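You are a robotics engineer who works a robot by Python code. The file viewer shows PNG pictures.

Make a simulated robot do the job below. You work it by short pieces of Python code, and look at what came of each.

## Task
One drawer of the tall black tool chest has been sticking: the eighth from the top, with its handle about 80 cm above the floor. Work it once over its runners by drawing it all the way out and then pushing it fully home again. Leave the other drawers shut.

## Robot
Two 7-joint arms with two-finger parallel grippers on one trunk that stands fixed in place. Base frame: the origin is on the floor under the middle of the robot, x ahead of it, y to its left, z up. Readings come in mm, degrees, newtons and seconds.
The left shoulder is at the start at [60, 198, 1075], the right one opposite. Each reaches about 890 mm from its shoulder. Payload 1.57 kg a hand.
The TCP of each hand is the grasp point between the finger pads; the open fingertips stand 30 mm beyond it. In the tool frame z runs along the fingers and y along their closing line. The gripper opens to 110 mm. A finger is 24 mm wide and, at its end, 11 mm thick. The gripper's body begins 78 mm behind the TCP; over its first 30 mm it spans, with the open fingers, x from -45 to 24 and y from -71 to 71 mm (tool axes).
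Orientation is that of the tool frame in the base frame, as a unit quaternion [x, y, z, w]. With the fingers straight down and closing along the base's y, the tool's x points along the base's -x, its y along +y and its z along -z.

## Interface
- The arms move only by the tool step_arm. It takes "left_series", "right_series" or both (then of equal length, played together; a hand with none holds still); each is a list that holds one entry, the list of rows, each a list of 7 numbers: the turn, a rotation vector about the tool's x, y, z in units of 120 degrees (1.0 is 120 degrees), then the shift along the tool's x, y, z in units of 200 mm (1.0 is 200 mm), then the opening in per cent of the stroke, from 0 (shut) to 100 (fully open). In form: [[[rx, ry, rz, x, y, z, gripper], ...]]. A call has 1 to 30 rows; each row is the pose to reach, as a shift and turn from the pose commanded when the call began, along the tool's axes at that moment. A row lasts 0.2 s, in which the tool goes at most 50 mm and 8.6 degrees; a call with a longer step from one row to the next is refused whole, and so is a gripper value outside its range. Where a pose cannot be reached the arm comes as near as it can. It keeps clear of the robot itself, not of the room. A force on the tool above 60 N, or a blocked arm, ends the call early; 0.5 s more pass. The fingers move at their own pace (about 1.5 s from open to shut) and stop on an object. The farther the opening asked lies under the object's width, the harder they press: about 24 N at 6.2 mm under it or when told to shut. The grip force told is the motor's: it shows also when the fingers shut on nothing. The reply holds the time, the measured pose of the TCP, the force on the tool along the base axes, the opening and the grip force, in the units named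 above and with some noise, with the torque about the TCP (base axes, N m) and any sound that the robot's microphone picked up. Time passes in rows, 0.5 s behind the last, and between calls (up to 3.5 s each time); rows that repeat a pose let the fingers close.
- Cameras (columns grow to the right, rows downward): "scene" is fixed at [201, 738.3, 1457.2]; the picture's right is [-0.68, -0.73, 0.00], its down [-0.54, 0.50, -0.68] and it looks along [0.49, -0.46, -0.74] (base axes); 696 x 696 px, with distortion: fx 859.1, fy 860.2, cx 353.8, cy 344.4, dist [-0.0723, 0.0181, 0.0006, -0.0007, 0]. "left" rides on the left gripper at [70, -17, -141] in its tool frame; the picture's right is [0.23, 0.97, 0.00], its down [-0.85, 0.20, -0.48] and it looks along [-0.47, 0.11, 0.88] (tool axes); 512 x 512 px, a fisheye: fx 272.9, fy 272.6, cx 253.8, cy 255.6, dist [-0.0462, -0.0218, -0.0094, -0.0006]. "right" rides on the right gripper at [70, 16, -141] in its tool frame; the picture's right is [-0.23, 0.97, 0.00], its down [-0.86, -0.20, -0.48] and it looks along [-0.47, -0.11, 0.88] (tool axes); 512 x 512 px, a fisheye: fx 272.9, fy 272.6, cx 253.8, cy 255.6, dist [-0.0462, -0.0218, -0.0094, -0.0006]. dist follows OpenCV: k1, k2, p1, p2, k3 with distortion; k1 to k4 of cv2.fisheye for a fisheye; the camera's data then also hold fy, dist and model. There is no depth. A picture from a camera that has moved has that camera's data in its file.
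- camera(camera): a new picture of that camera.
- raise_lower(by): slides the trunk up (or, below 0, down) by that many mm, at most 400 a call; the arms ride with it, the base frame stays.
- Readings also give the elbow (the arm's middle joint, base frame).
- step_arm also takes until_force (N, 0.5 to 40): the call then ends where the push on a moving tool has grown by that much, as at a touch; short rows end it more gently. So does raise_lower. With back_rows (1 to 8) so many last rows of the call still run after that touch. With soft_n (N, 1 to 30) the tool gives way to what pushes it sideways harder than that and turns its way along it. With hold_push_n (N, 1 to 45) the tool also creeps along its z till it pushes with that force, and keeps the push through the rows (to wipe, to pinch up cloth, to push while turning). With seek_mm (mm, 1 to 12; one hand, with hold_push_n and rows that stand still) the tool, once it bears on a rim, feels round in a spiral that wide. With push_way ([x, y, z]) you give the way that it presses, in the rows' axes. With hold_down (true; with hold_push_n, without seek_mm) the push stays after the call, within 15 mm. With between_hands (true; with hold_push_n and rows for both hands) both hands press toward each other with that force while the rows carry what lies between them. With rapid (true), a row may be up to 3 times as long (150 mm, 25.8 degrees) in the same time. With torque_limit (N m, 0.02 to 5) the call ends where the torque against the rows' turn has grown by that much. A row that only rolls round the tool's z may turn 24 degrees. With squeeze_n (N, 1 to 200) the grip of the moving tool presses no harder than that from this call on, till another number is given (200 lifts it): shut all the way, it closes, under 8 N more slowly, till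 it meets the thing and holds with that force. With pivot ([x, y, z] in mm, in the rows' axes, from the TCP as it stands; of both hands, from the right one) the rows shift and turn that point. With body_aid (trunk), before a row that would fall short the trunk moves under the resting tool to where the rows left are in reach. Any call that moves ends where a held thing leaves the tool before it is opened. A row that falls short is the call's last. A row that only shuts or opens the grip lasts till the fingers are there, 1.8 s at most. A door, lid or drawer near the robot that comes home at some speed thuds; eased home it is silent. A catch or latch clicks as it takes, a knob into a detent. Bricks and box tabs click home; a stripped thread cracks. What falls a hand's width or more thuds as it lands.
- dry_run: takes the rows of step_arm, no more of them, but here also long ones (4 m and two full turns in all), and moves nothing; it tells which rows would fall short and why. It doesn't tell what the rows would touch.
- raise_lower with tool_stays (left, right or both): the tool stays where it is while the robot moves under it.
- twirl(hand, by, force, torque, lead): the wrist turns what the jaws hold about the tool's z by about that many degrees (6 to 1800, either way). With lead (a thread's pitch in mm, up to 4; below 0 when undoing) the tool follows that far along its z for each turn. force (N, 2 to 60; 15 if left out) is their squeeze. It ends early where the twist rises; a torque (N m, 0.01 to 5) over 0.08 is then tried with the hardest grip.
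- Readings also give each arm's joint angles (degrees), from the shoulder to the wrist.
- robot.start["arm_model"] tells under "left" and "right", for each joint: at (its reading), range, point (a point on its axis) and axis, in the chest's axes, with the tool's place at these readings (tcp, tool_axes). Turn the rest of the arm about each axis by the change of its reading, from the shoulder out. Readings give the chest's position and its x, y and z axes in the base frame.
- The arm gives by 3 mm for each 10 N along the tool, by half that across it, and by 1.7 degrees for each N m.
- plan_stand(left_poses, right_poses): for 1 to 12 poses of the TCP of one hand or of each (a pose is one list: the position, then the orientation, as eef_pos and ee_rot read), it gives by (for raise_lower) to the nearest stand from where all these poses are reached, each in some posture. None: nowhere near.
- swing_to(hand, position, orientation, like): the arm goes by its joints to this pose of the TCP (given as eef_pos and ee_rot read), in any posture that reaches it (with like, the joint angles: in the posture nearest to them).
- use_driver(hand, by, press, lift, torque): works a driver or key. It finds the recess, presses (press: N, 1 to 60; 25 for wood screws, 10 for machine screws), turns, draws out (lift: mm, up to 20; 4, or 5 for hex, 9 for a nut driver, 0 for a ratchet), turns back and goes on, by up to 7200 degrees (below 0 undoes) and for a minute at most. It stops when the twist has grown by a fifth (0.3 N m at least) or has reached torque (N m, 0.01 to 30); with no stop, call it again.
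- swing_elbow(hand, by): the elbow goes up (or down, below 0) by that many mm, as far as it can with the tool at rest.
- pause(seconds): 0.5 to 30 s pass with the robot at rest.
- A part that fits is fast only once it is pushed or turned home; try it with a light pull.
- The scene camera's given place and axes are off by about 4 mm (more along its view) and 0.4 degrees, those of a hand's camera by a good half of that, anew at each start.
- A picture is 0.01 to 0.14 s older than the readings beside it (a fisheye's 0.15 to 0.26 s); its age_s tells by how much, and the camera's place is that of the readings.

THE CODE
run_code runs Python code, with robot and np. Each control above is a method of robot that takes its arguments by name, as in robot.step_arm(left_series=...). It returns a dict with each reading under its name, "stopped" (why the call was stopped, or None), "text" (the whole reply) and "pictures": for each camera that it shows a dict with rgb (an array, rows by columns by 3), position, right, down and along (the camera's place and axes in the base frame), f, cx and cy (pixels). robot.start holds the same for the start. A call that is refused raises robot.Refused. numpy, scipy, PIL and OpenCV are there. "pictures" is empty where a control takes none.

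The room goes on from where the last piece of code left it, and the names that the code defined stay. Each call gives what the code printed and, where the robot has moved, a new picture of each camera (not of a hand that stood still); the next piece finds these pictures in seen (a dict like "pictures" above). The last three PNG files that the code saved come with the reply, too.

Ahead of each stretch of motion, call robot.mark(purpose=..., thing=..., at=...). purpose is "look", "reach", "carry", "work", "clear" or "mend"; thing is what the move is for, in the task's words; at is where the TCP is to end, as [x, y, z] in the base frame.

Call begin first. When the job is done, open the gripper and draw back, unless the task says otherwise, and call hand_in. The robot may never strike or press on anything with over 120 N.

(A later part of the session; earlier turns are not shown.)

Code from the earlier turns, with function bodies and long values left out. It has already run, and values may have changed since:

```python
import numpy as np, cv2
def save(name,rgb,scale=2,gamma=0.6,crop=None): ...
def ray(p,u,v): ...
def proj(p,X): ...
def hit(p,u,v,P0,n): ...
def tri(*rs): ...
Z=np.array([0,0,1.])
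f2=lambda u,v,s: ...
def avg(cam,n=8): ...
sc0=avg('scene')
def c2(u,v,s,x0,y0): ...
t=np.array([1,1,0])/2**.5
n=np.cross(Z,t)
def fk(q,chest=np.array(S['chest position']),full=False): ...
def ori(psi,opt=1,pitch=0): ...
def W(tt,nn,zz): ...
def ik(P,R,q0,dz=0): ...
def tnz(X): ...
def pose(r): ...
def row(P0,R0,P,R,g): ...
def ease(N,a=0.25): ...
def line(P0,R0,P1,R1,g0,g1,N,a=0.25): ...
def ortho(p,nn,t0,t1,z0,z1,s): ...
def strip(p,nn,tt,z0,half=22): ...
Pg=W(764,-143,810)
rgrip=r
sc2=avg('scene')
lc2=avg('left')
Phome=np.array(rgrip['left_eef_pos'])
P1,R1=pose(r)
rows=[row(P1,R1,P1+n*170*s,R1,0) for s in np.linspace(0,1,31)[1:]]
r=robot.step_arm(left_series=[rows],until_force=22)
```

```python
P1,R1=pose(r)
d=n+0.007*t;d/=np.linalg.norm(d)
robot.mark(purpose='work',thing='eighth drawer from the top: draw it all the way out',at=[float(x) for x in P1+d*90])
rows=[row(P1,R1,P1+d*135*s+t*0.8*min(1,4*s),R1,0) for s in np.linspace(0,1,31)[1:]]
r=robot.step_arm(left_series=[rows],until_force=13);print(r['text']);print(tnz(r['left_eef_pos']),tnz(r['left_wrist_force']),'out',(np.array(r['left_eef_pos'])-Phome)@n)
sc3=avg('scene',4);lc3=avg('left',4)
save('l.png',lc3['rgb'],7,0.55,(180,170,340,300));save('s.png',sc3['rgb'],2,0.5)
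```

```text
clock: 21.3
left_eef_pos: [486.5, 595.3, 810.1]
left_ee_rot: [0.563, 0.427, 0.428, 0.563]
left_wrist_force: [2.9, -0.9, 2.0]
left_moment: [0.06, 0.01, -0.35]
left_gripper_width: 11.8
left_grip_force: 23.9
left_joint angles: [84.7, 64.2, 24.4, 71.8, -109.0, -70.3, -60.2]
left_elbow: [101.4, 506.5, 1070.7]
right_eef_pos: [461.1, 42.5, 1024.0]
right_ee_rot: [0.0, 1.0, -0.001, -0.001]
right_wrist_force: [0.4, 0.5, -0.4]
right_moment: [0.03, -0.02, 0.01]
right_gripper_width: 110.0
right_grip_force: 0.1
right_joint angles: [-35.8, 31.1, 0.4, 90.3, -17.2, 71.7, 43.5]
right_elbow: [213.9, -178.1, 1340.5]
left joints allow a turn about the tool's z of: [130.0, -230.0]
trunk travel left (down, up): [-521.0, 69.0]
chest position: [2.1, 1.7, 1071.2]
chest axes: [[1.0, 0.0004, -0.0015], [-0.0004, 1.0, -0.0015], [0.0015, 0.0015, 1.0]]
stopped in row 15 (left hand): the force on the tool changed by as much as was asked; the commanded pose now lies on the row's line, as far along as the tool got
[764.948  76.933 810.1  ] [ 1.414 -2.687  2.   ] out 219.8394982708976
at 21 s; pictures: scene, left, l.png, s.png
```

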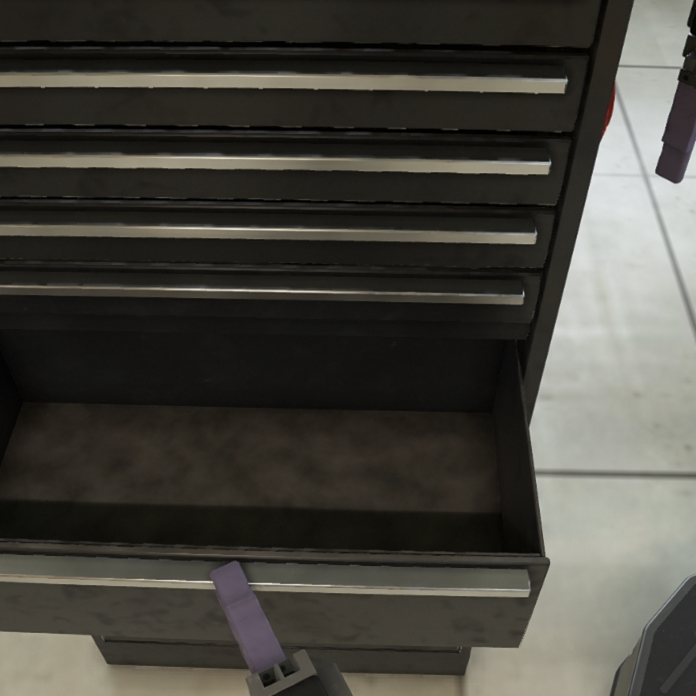

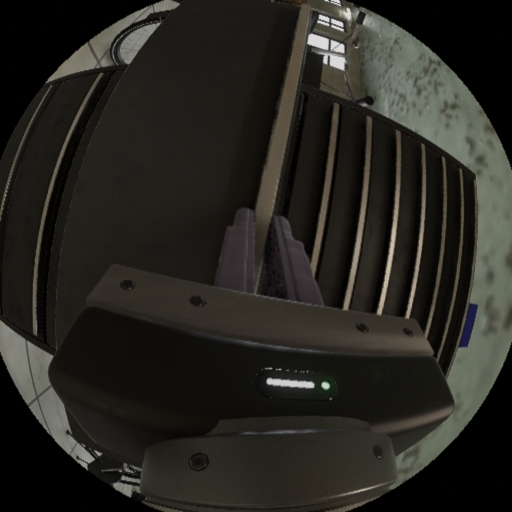

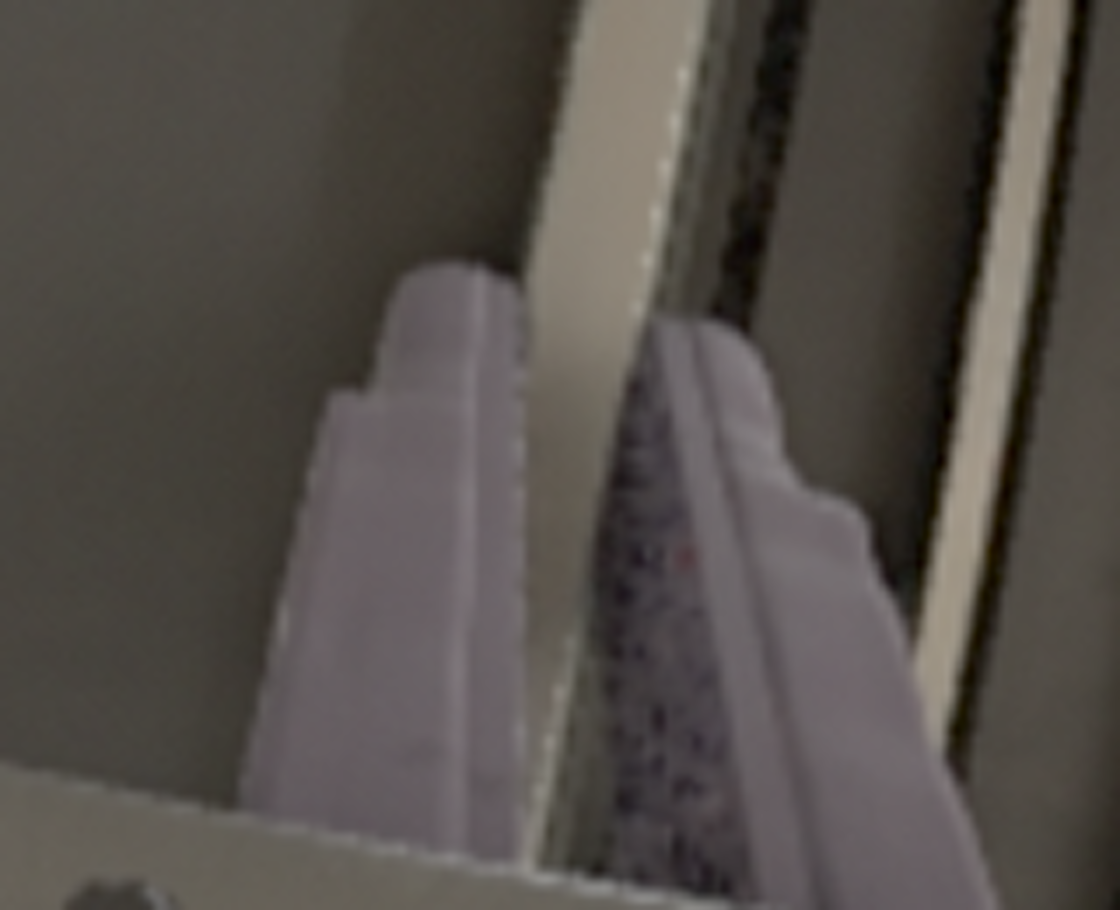

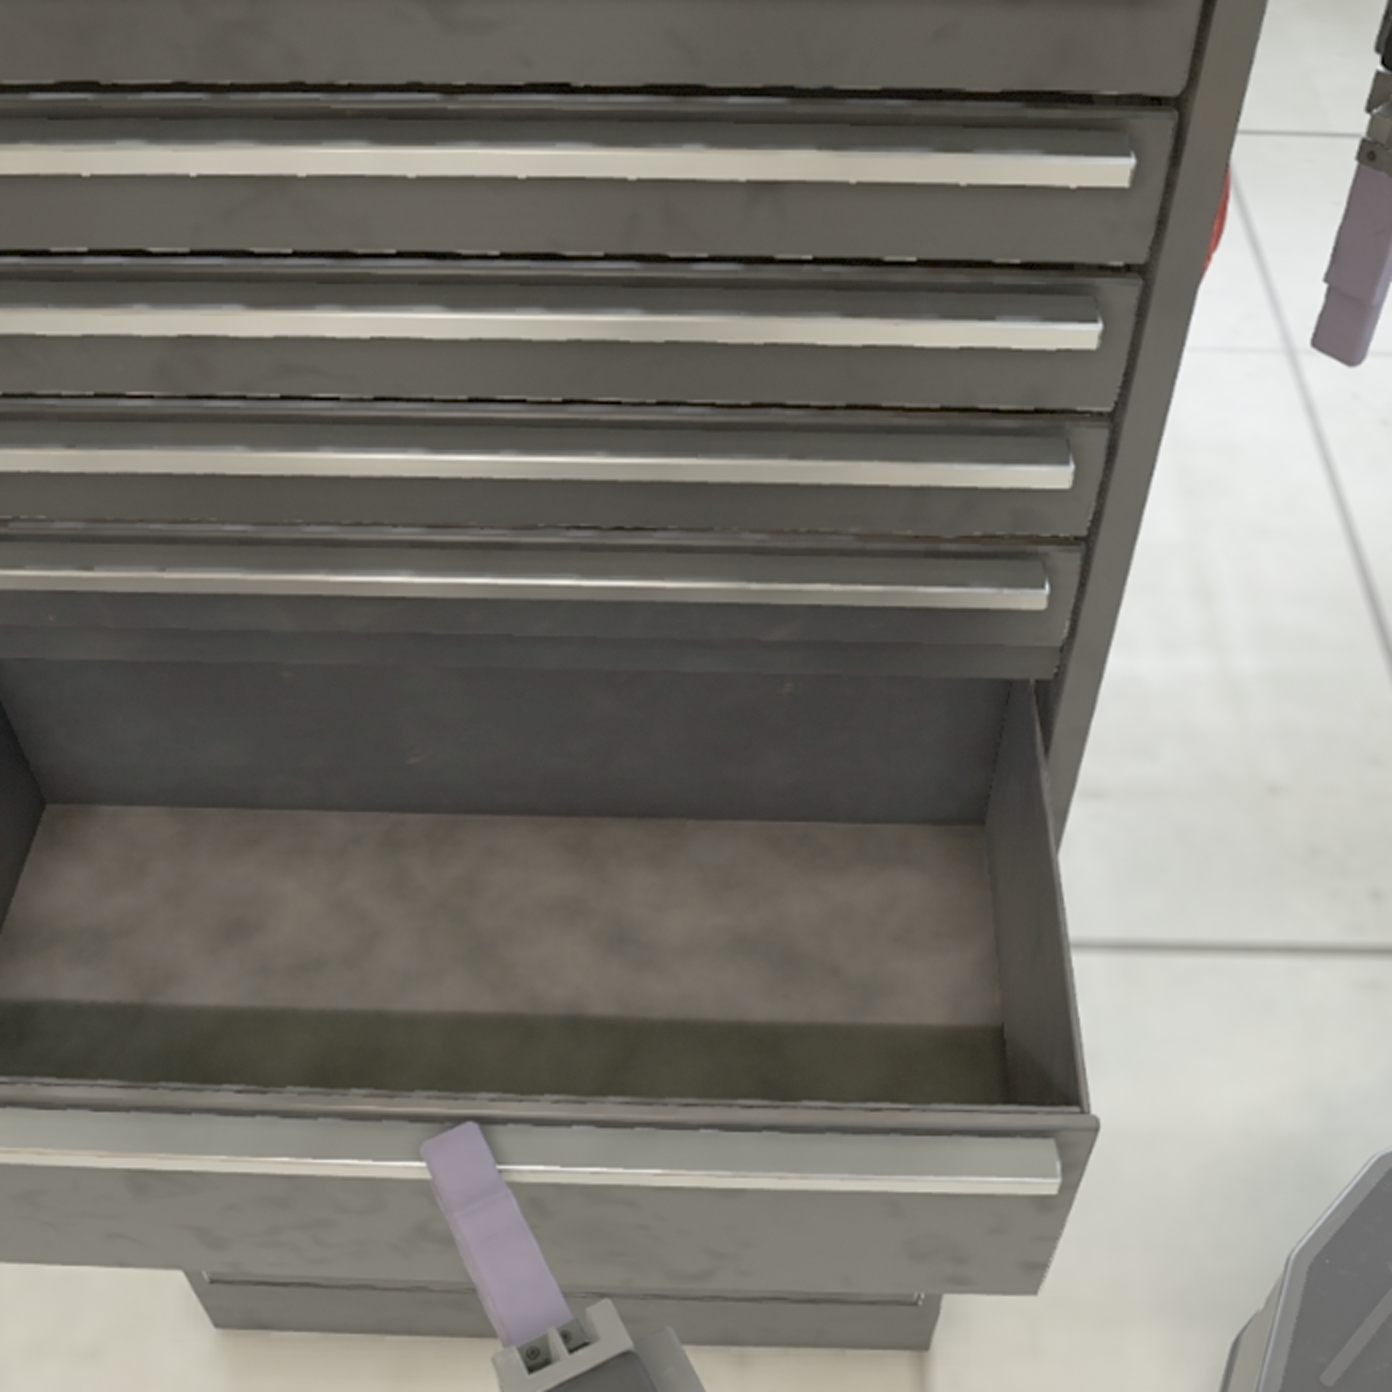

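```python
off=np.array([2.3,4.3])
def h(u,v,P0,nn): return tnz(hit(sc3,*(np.array(f2(u,v,2))+off),P0,nn))
print('front bottom',h(1036,1293,n*(-176+220),n),'front top',h(1098,1128,n*44,n))
for z in (655,665,675): print('back floor',h(988,826,Z*z,Z),h(46,804,Z*z,Z))
print('side top',h(1081,1108,Z*815,Z),h(1030,682,Z*815,Z))
```

```text
front bottom [517.105  44.    667.128] front top [516.147  44.    830.415]
back floor [ 516.653 -244.887  655.   ] [1079.091 -242.505  655.   ]
back floor [ 518.492 -237.098  665.   ] [1073.919 -234.745  665.   ]
back floor [ 520.331 -229.309  675.   ] [1068.747 -226.986  675.   ]
side top [518.551  26.702 815.   ] [ 517.373 -213.261  815.   ]
at 21 s; pictures: none, as the robot has not moved
```

```python
P1,R1=pose(r)
robot.mark(purpose='work',thing='eighth drawer from the top: draw it all the way out',at=[float(x) for x in P1+d*2])
rows=[row(P1,R1,P1+d*s,R1,0) for s in (2.5,5,7,8.5)]
r=robot.step_arm(left_series=[rows]);print(r['text']);print(tnz(r['left_eef_pos']),tnz(r['left_wrist_force']),'out',(np.array(r['left_eef_pos'])-Phome)@n)
Pcmd=P1+d*8.5;Rcmd=R1
sc4=avg('scene',3);lc4=avg('left',2)
save('l.png',lc4['rgb'],7,0.55,(180,170,340,300))
save('s.png',np.hstack([sc3['rgb'][520:660,470:570],sc4['rgb'][520:660,470:570]]),6,0.55)
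```

```text
clock: 22.5
left_eef_pos: [486.5, 595.4, 810.1]
left_ee_rot: [0.563, 0.427, 0.426, 0.565]
left_wrist_force: [11.5, -11.8, 0.7]
left_moment: [0.11, 0.1, -0.09]
left_gripper_width: 11.8
left_grip_force: 24.4
left_joint angles: [84.7, 64.4, 24.3, 71.3, -109.1, -70.7, -59.9]
left_elbow: [102.5, 507.1, 1069.7]
right_eef_pos: [460.9, 41.1, 1023.3]
right_ee_rot: [0.0, 1.0, -0.001, -0.001]
right_wrist_force: [0.6, 0.2, -0.5]
right_moment: [-0.03, 0.01, 0.01]
right_gripper_width: 110.0
right_grip_force: 0.1
right_joint angles: [-35.9, 31.0, 0.5, 90.3, -17.2, 71.7, 43.6]
right_elbow: [210.0, -178.1, 1339.9]
left joints allow a turn about the tool's z of: [130.0, -230.0]
trunk travel left (down, up): [-521.0, 69.0]
chest position: [2.5, -0.0, 1072.4]
chest axes: [[1.0, -0.0008, -0.0022], [0.0008, 1.0, -0.0007], [0.0022, 0.0007, 1.0]]
[765.019  77.004 810.1  ] [ -0.212 -16.476   0.7  ] out 219.91020894901627
at 22 s; pictures: scene, l.png, s.png
```

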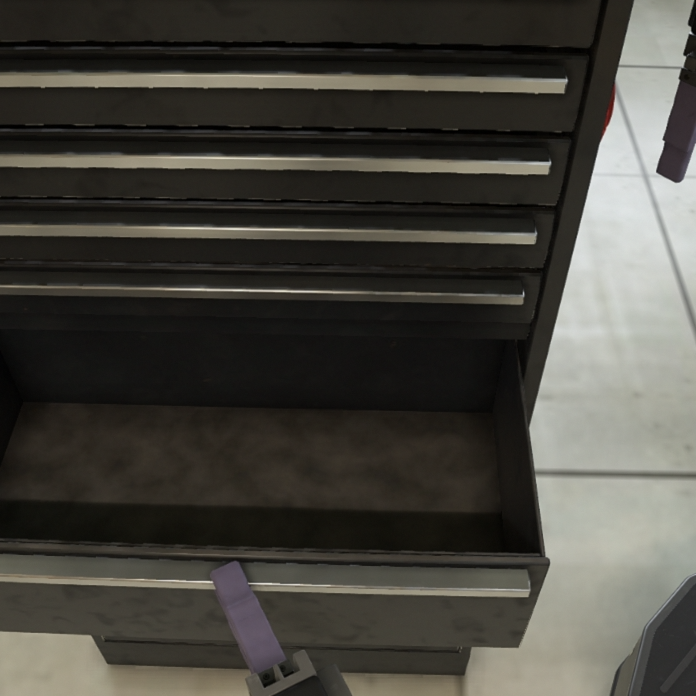

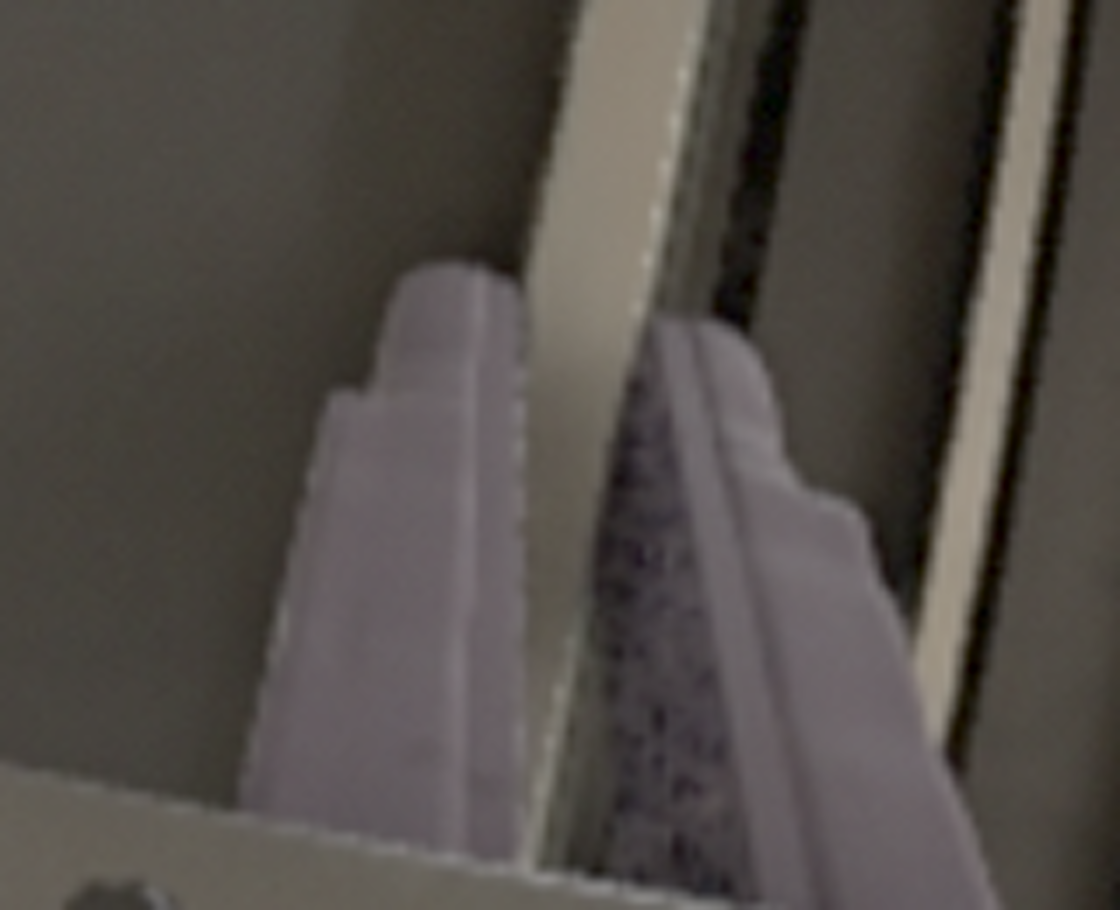

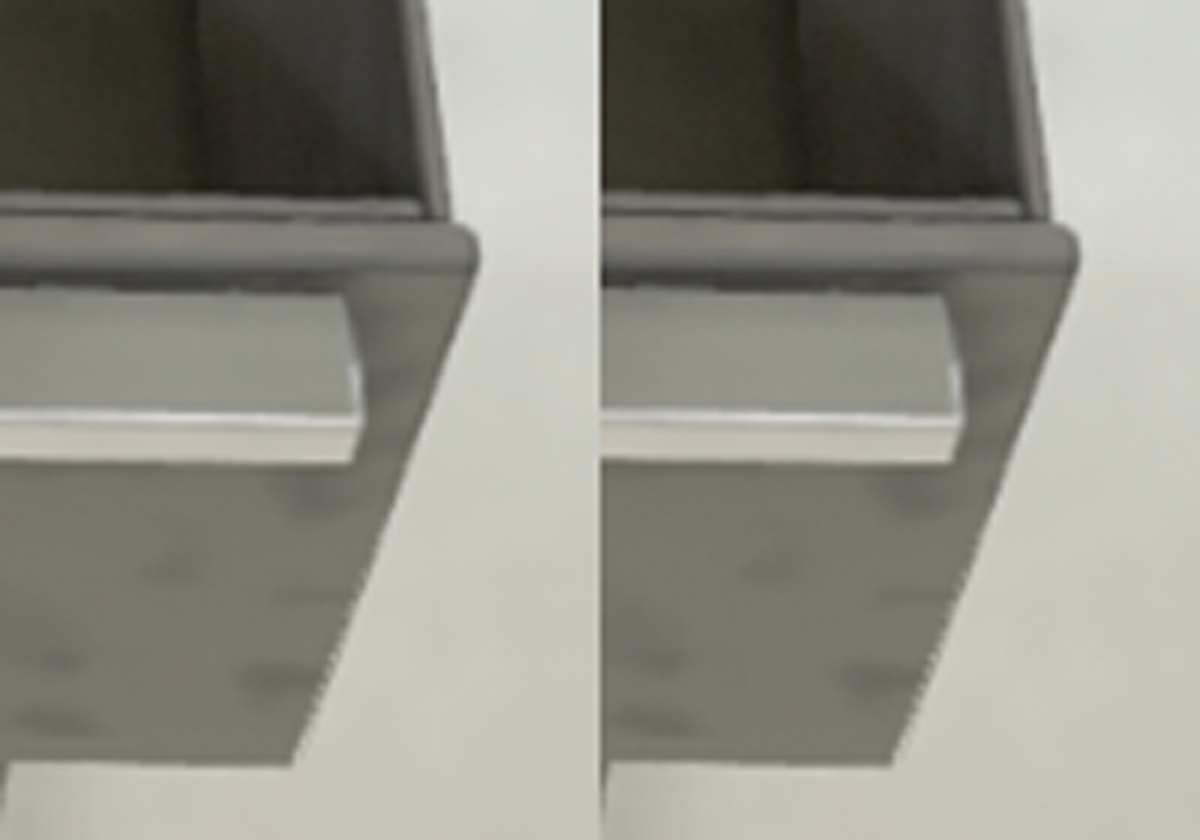

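```python
rows=[row(Pcmd,Rcmd,Pcmd+d*s,Rcmd,0) for s in (2.5,4.5,6.5)]
r=robot.step_arm(left_series=[rows]);print(r['stopped']);print(tnz(r['left_eef_pos']),tnz(r['left_wrist_force']),r['left_gripper_width'],'out',(np.array(r['left_eef_pos'])-Phome)@n)
Pcmd=Pcmd+d*6.5
sc4=avg('scene',3)
save('s.png',np.hstack([sc3['rgb'][520:660,470:570],sc4['rgb'][520:660,470:570]]),6,0.55)
```

```text
None
[765.938  80.752 810.2  ] [  1.061 -22.981  -2.6  ] 11.7 out 223.657874889305
at 23 s; pictures: scene, s.png
```

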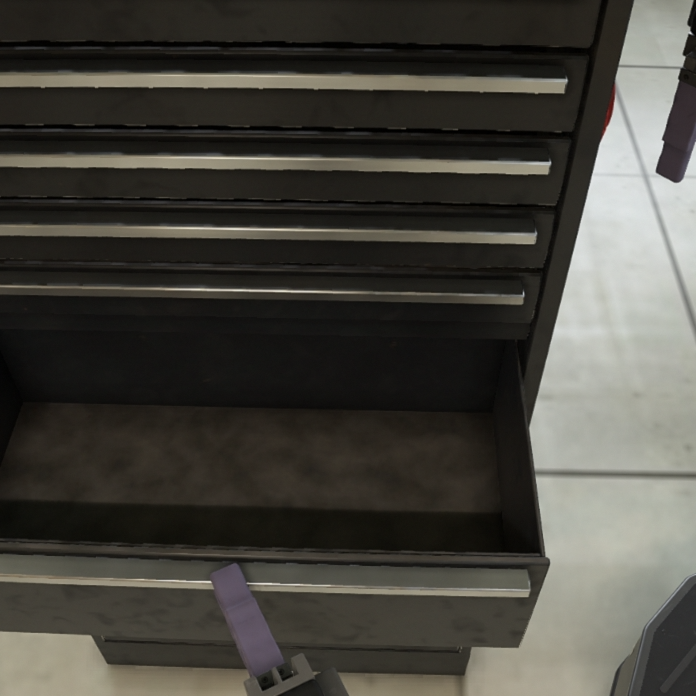

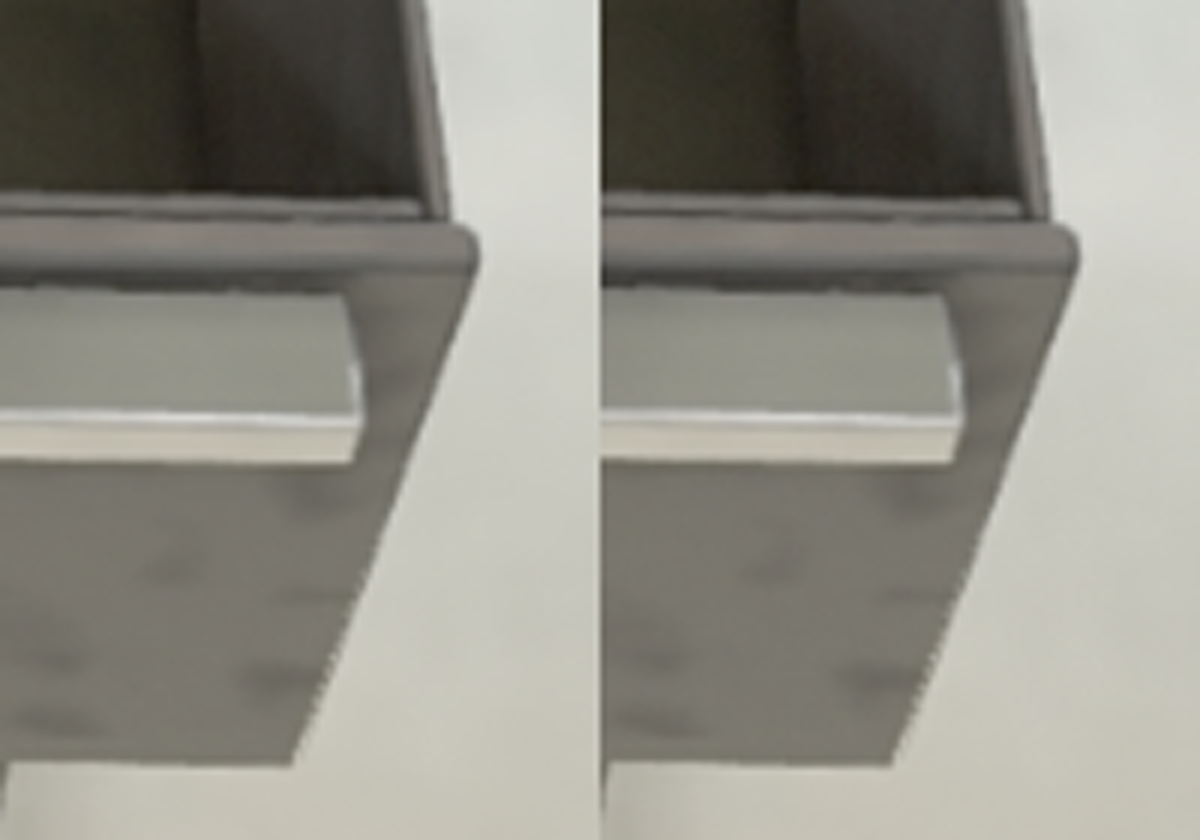

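```python
robot.mark(purpose='work',thing='eighth drawer from the top: push it fully home',at=[float(x) for x in Phome+n*3])
u=(np.arange(18)+.5)/18; v=np.minimum(1,np.minimum(u/0.2,0.25+(1-u)/0.35)); ss=np.cumsum(v)/v.sum()
rows=[row(Pcmd,Rcmd,Pcmd-d*208*s,Rcmd,0) for s in ss]
r=robot.step_arm(left_series=[rows]);print(r['stopped'],tnz(r['left_eef_pos']),tnz(r['left_wrist_force']),r['left_gripper_width'],'out',(np.array(r['left_eef_pos'])-Phome)@n)
if r['stopped'] is None and np.linalg.norm(r['left_wrist_force'])<20:
    rows=[row(Pcmd,Rcmd,Pcmd-d*s,Rcmd,0) for s in np.linspace(0,42,13)[1:]]
    r=robot.step_arm(left_series=[rows],until_force=13);print(r['text']);print(tnz(r['left_eef_pos']),tnz(r['left_wrist_force']),'out',(np.array(r['left_eef_pos'])-Phome)@n)
sc5=avg('scene',6)
save('s.png',np.hstack([sc2['rgb'][270:410,450:550],sc5['rgb'][270:410,450:550]]),6,0.55)
```

```text
None [ 765.09  -112.289  809.3  ] [-2.051  3.748  2.5  ] 11.8 out 30.617723625377554
clock: 30.3
left_eef_pos: [639.3, 442.5, 809.7]
left_ee_rot: [0.561, 0.43, 0.431, 0.562]
left_wrist_force: [-5.8, -0.8, 2.9]
left_moment: [0.0, 0.01, 0.12]
left_gripper_width: 11.8
left_grip_force: 24.5
left_joint angles: [72.8, 69.7, 36.6, 83.1, -94.7, -47.9, -80.7]
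left_elbow: [169.0, 486.2, 1051.3]
right_eef_pos: [460.6, 41.5, 1024.7]
right_ee_rot: [0.0, 1.0, -0.001, -0.001]
right_wrist_force: [0.2, 0.1, 0.5]
right_moment: [0.0, -0.01, -0.02]
right_gripper_width: 110.0
right_grip_force: 0.1
right_joint angles: [-35.8, 31.1, 0.4, 90.2, -17.2, 71.7, 43.5]
right_elbow: [211.6, -179.9, 1340.6]
left joints allow a turn about the tool's z of: [90.0, -250.0]
trunk travel left (down, up): [-521.0, 69.0]
chest position: [1.9, 1.7, 1072.5]
chest axes: [[1.0, -0.0005, -0.0008], [0.0005, 1.0, -0.0013], [0.0008, 0.0013, 1.0]]
heard: thud
stopped in row 12 (left hand): the force on the tool changed by as much as was asked; the commanded pose now lies on the row's line, as far along as the tool got
[ 764.948 -139.159  809.7  ] [-4.667  3.536  2.9  ] out 3.7476659402887496
at 30 s; pictures: scene, left, s.png
```

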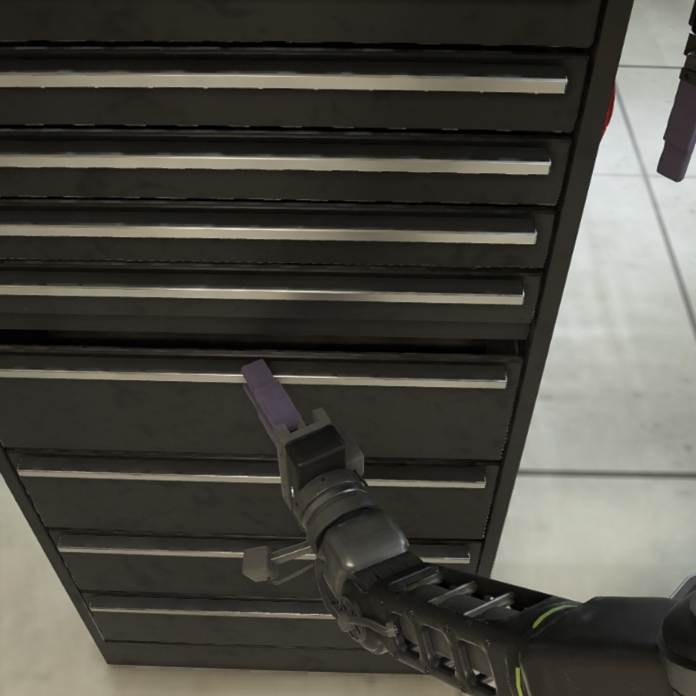

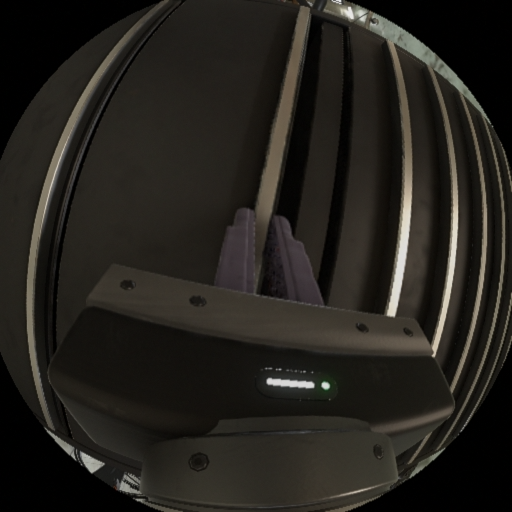

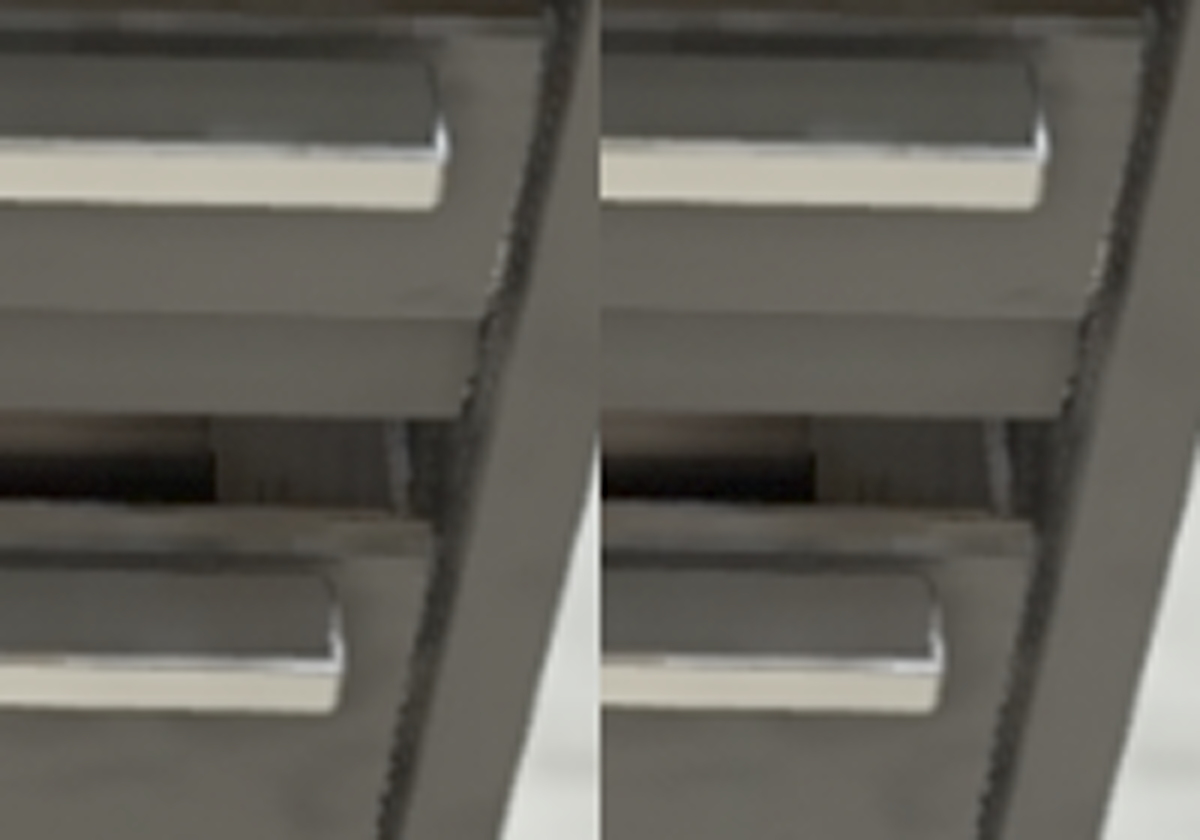

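```python
P1,R1=pose(r)
Pe=P1-R1[:,2]*150
robot.mark(purpose='clear',thing='handle of the eighth drawer from the top',at=[float(x) for x in Pe])
rows=[[0,0,0,0,0,0,32]]+line(P1,R1,Pe,R1,32,100,9)
r=robot.step_arm(left_series=[rows]);print(r['text']);print(tnz(r['left_eef_pos']))
sc6=avg('scene',6)
for z0 in (285,465,645,820,935,1004,1072,1141):
    print(z0,[np.round(strip(p,-156,1000,z0,20),1) for p in (sc0,sc6)])
```

```text
clock: 34.0
left_eef_pos: [497.8, 479.7, 810.7]
left_ee_rot: [0.562, 0.43, 0.43, 0.56]
left_wrist_force: [-0.2, 0.6, 0.4]
left_moment: [0.02, 0.01, -0.01]
left_gripper_width: 110.2
left_grip_force: 0.0
left_joint angles: [89.1, 60.3, 31.5, 98.0, -101.7, -59.5, -81.3]
left_elbow: [85.8, 506.4, 1091.5]
right_eef_pos: [460.9, 42.2, 1023.9]
right_ee_rot: [0.0, 1.0, -0.001, -0.001]
right_wrist_force: [0.4, 0.9, -0.1]
right_moment: [0.01, -0.04, -0.03]
right_gripper_width: 110.0
right_grip_force: 0.2
right_joint angles: [-35.8, 31.1, 0.4, 90.4, -17.2, 71.5, 43.5]
right_elbow: [211.7, -175.9, 1342.0]
left joints allow a turn about the tool's z of: [90.0, -250.0]
trunk travel left (down, up): [-521.0, 69.0]
chest position: [1.3, 1.4, 1074.1]
chest axes: [[1.0, 0.0, -0.0012], [0.0, 1.0, -0.0016], [0.0012, 0.0016, 1.0]]
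[691.197 -12.799 810.7  ]
285 [array([288.2, 297.8]), array([288.2, 297.8])]
465 [array([462.2, 474.8]), array([462.2, 474.8])]
645 [array([637. , 650.5]), array([637. , 650.5])]
820 [array([812.8, 825.5]), array([812.8, 825.5])]
935 [array([927.2, 938.2]), array([927.2, 938.2])]
1004 [array([984., 984.]), array([984., 984.])]
1072 [array([1052., 1052.]), array([1052., 1052.])]
1141 [array([1121., 1121.]), array([1121., 1121.])]
at 34 s; pictures: scene, left
```

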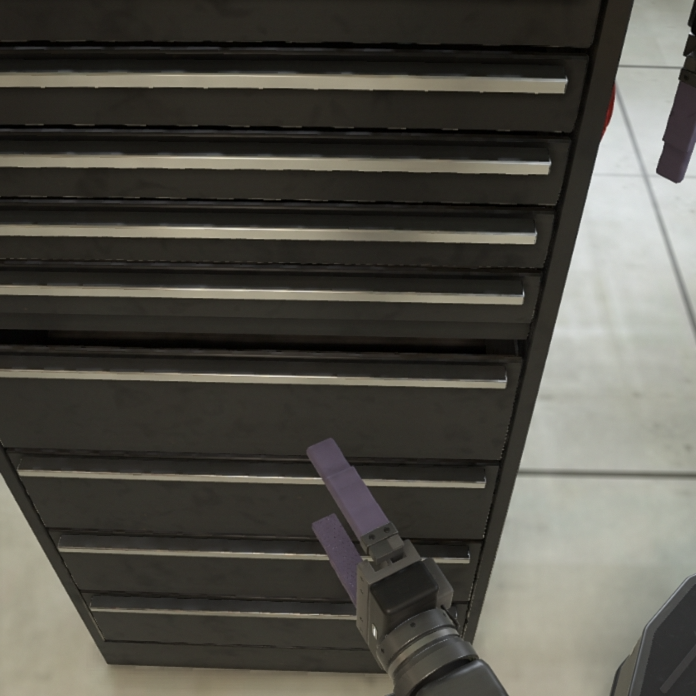

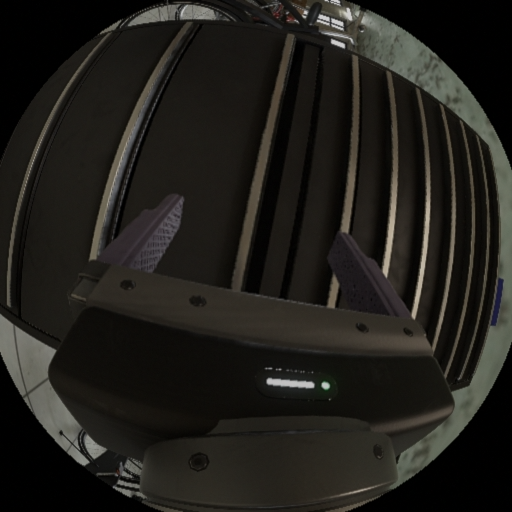

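Request:
hand_in()

```text
Handed in.
```

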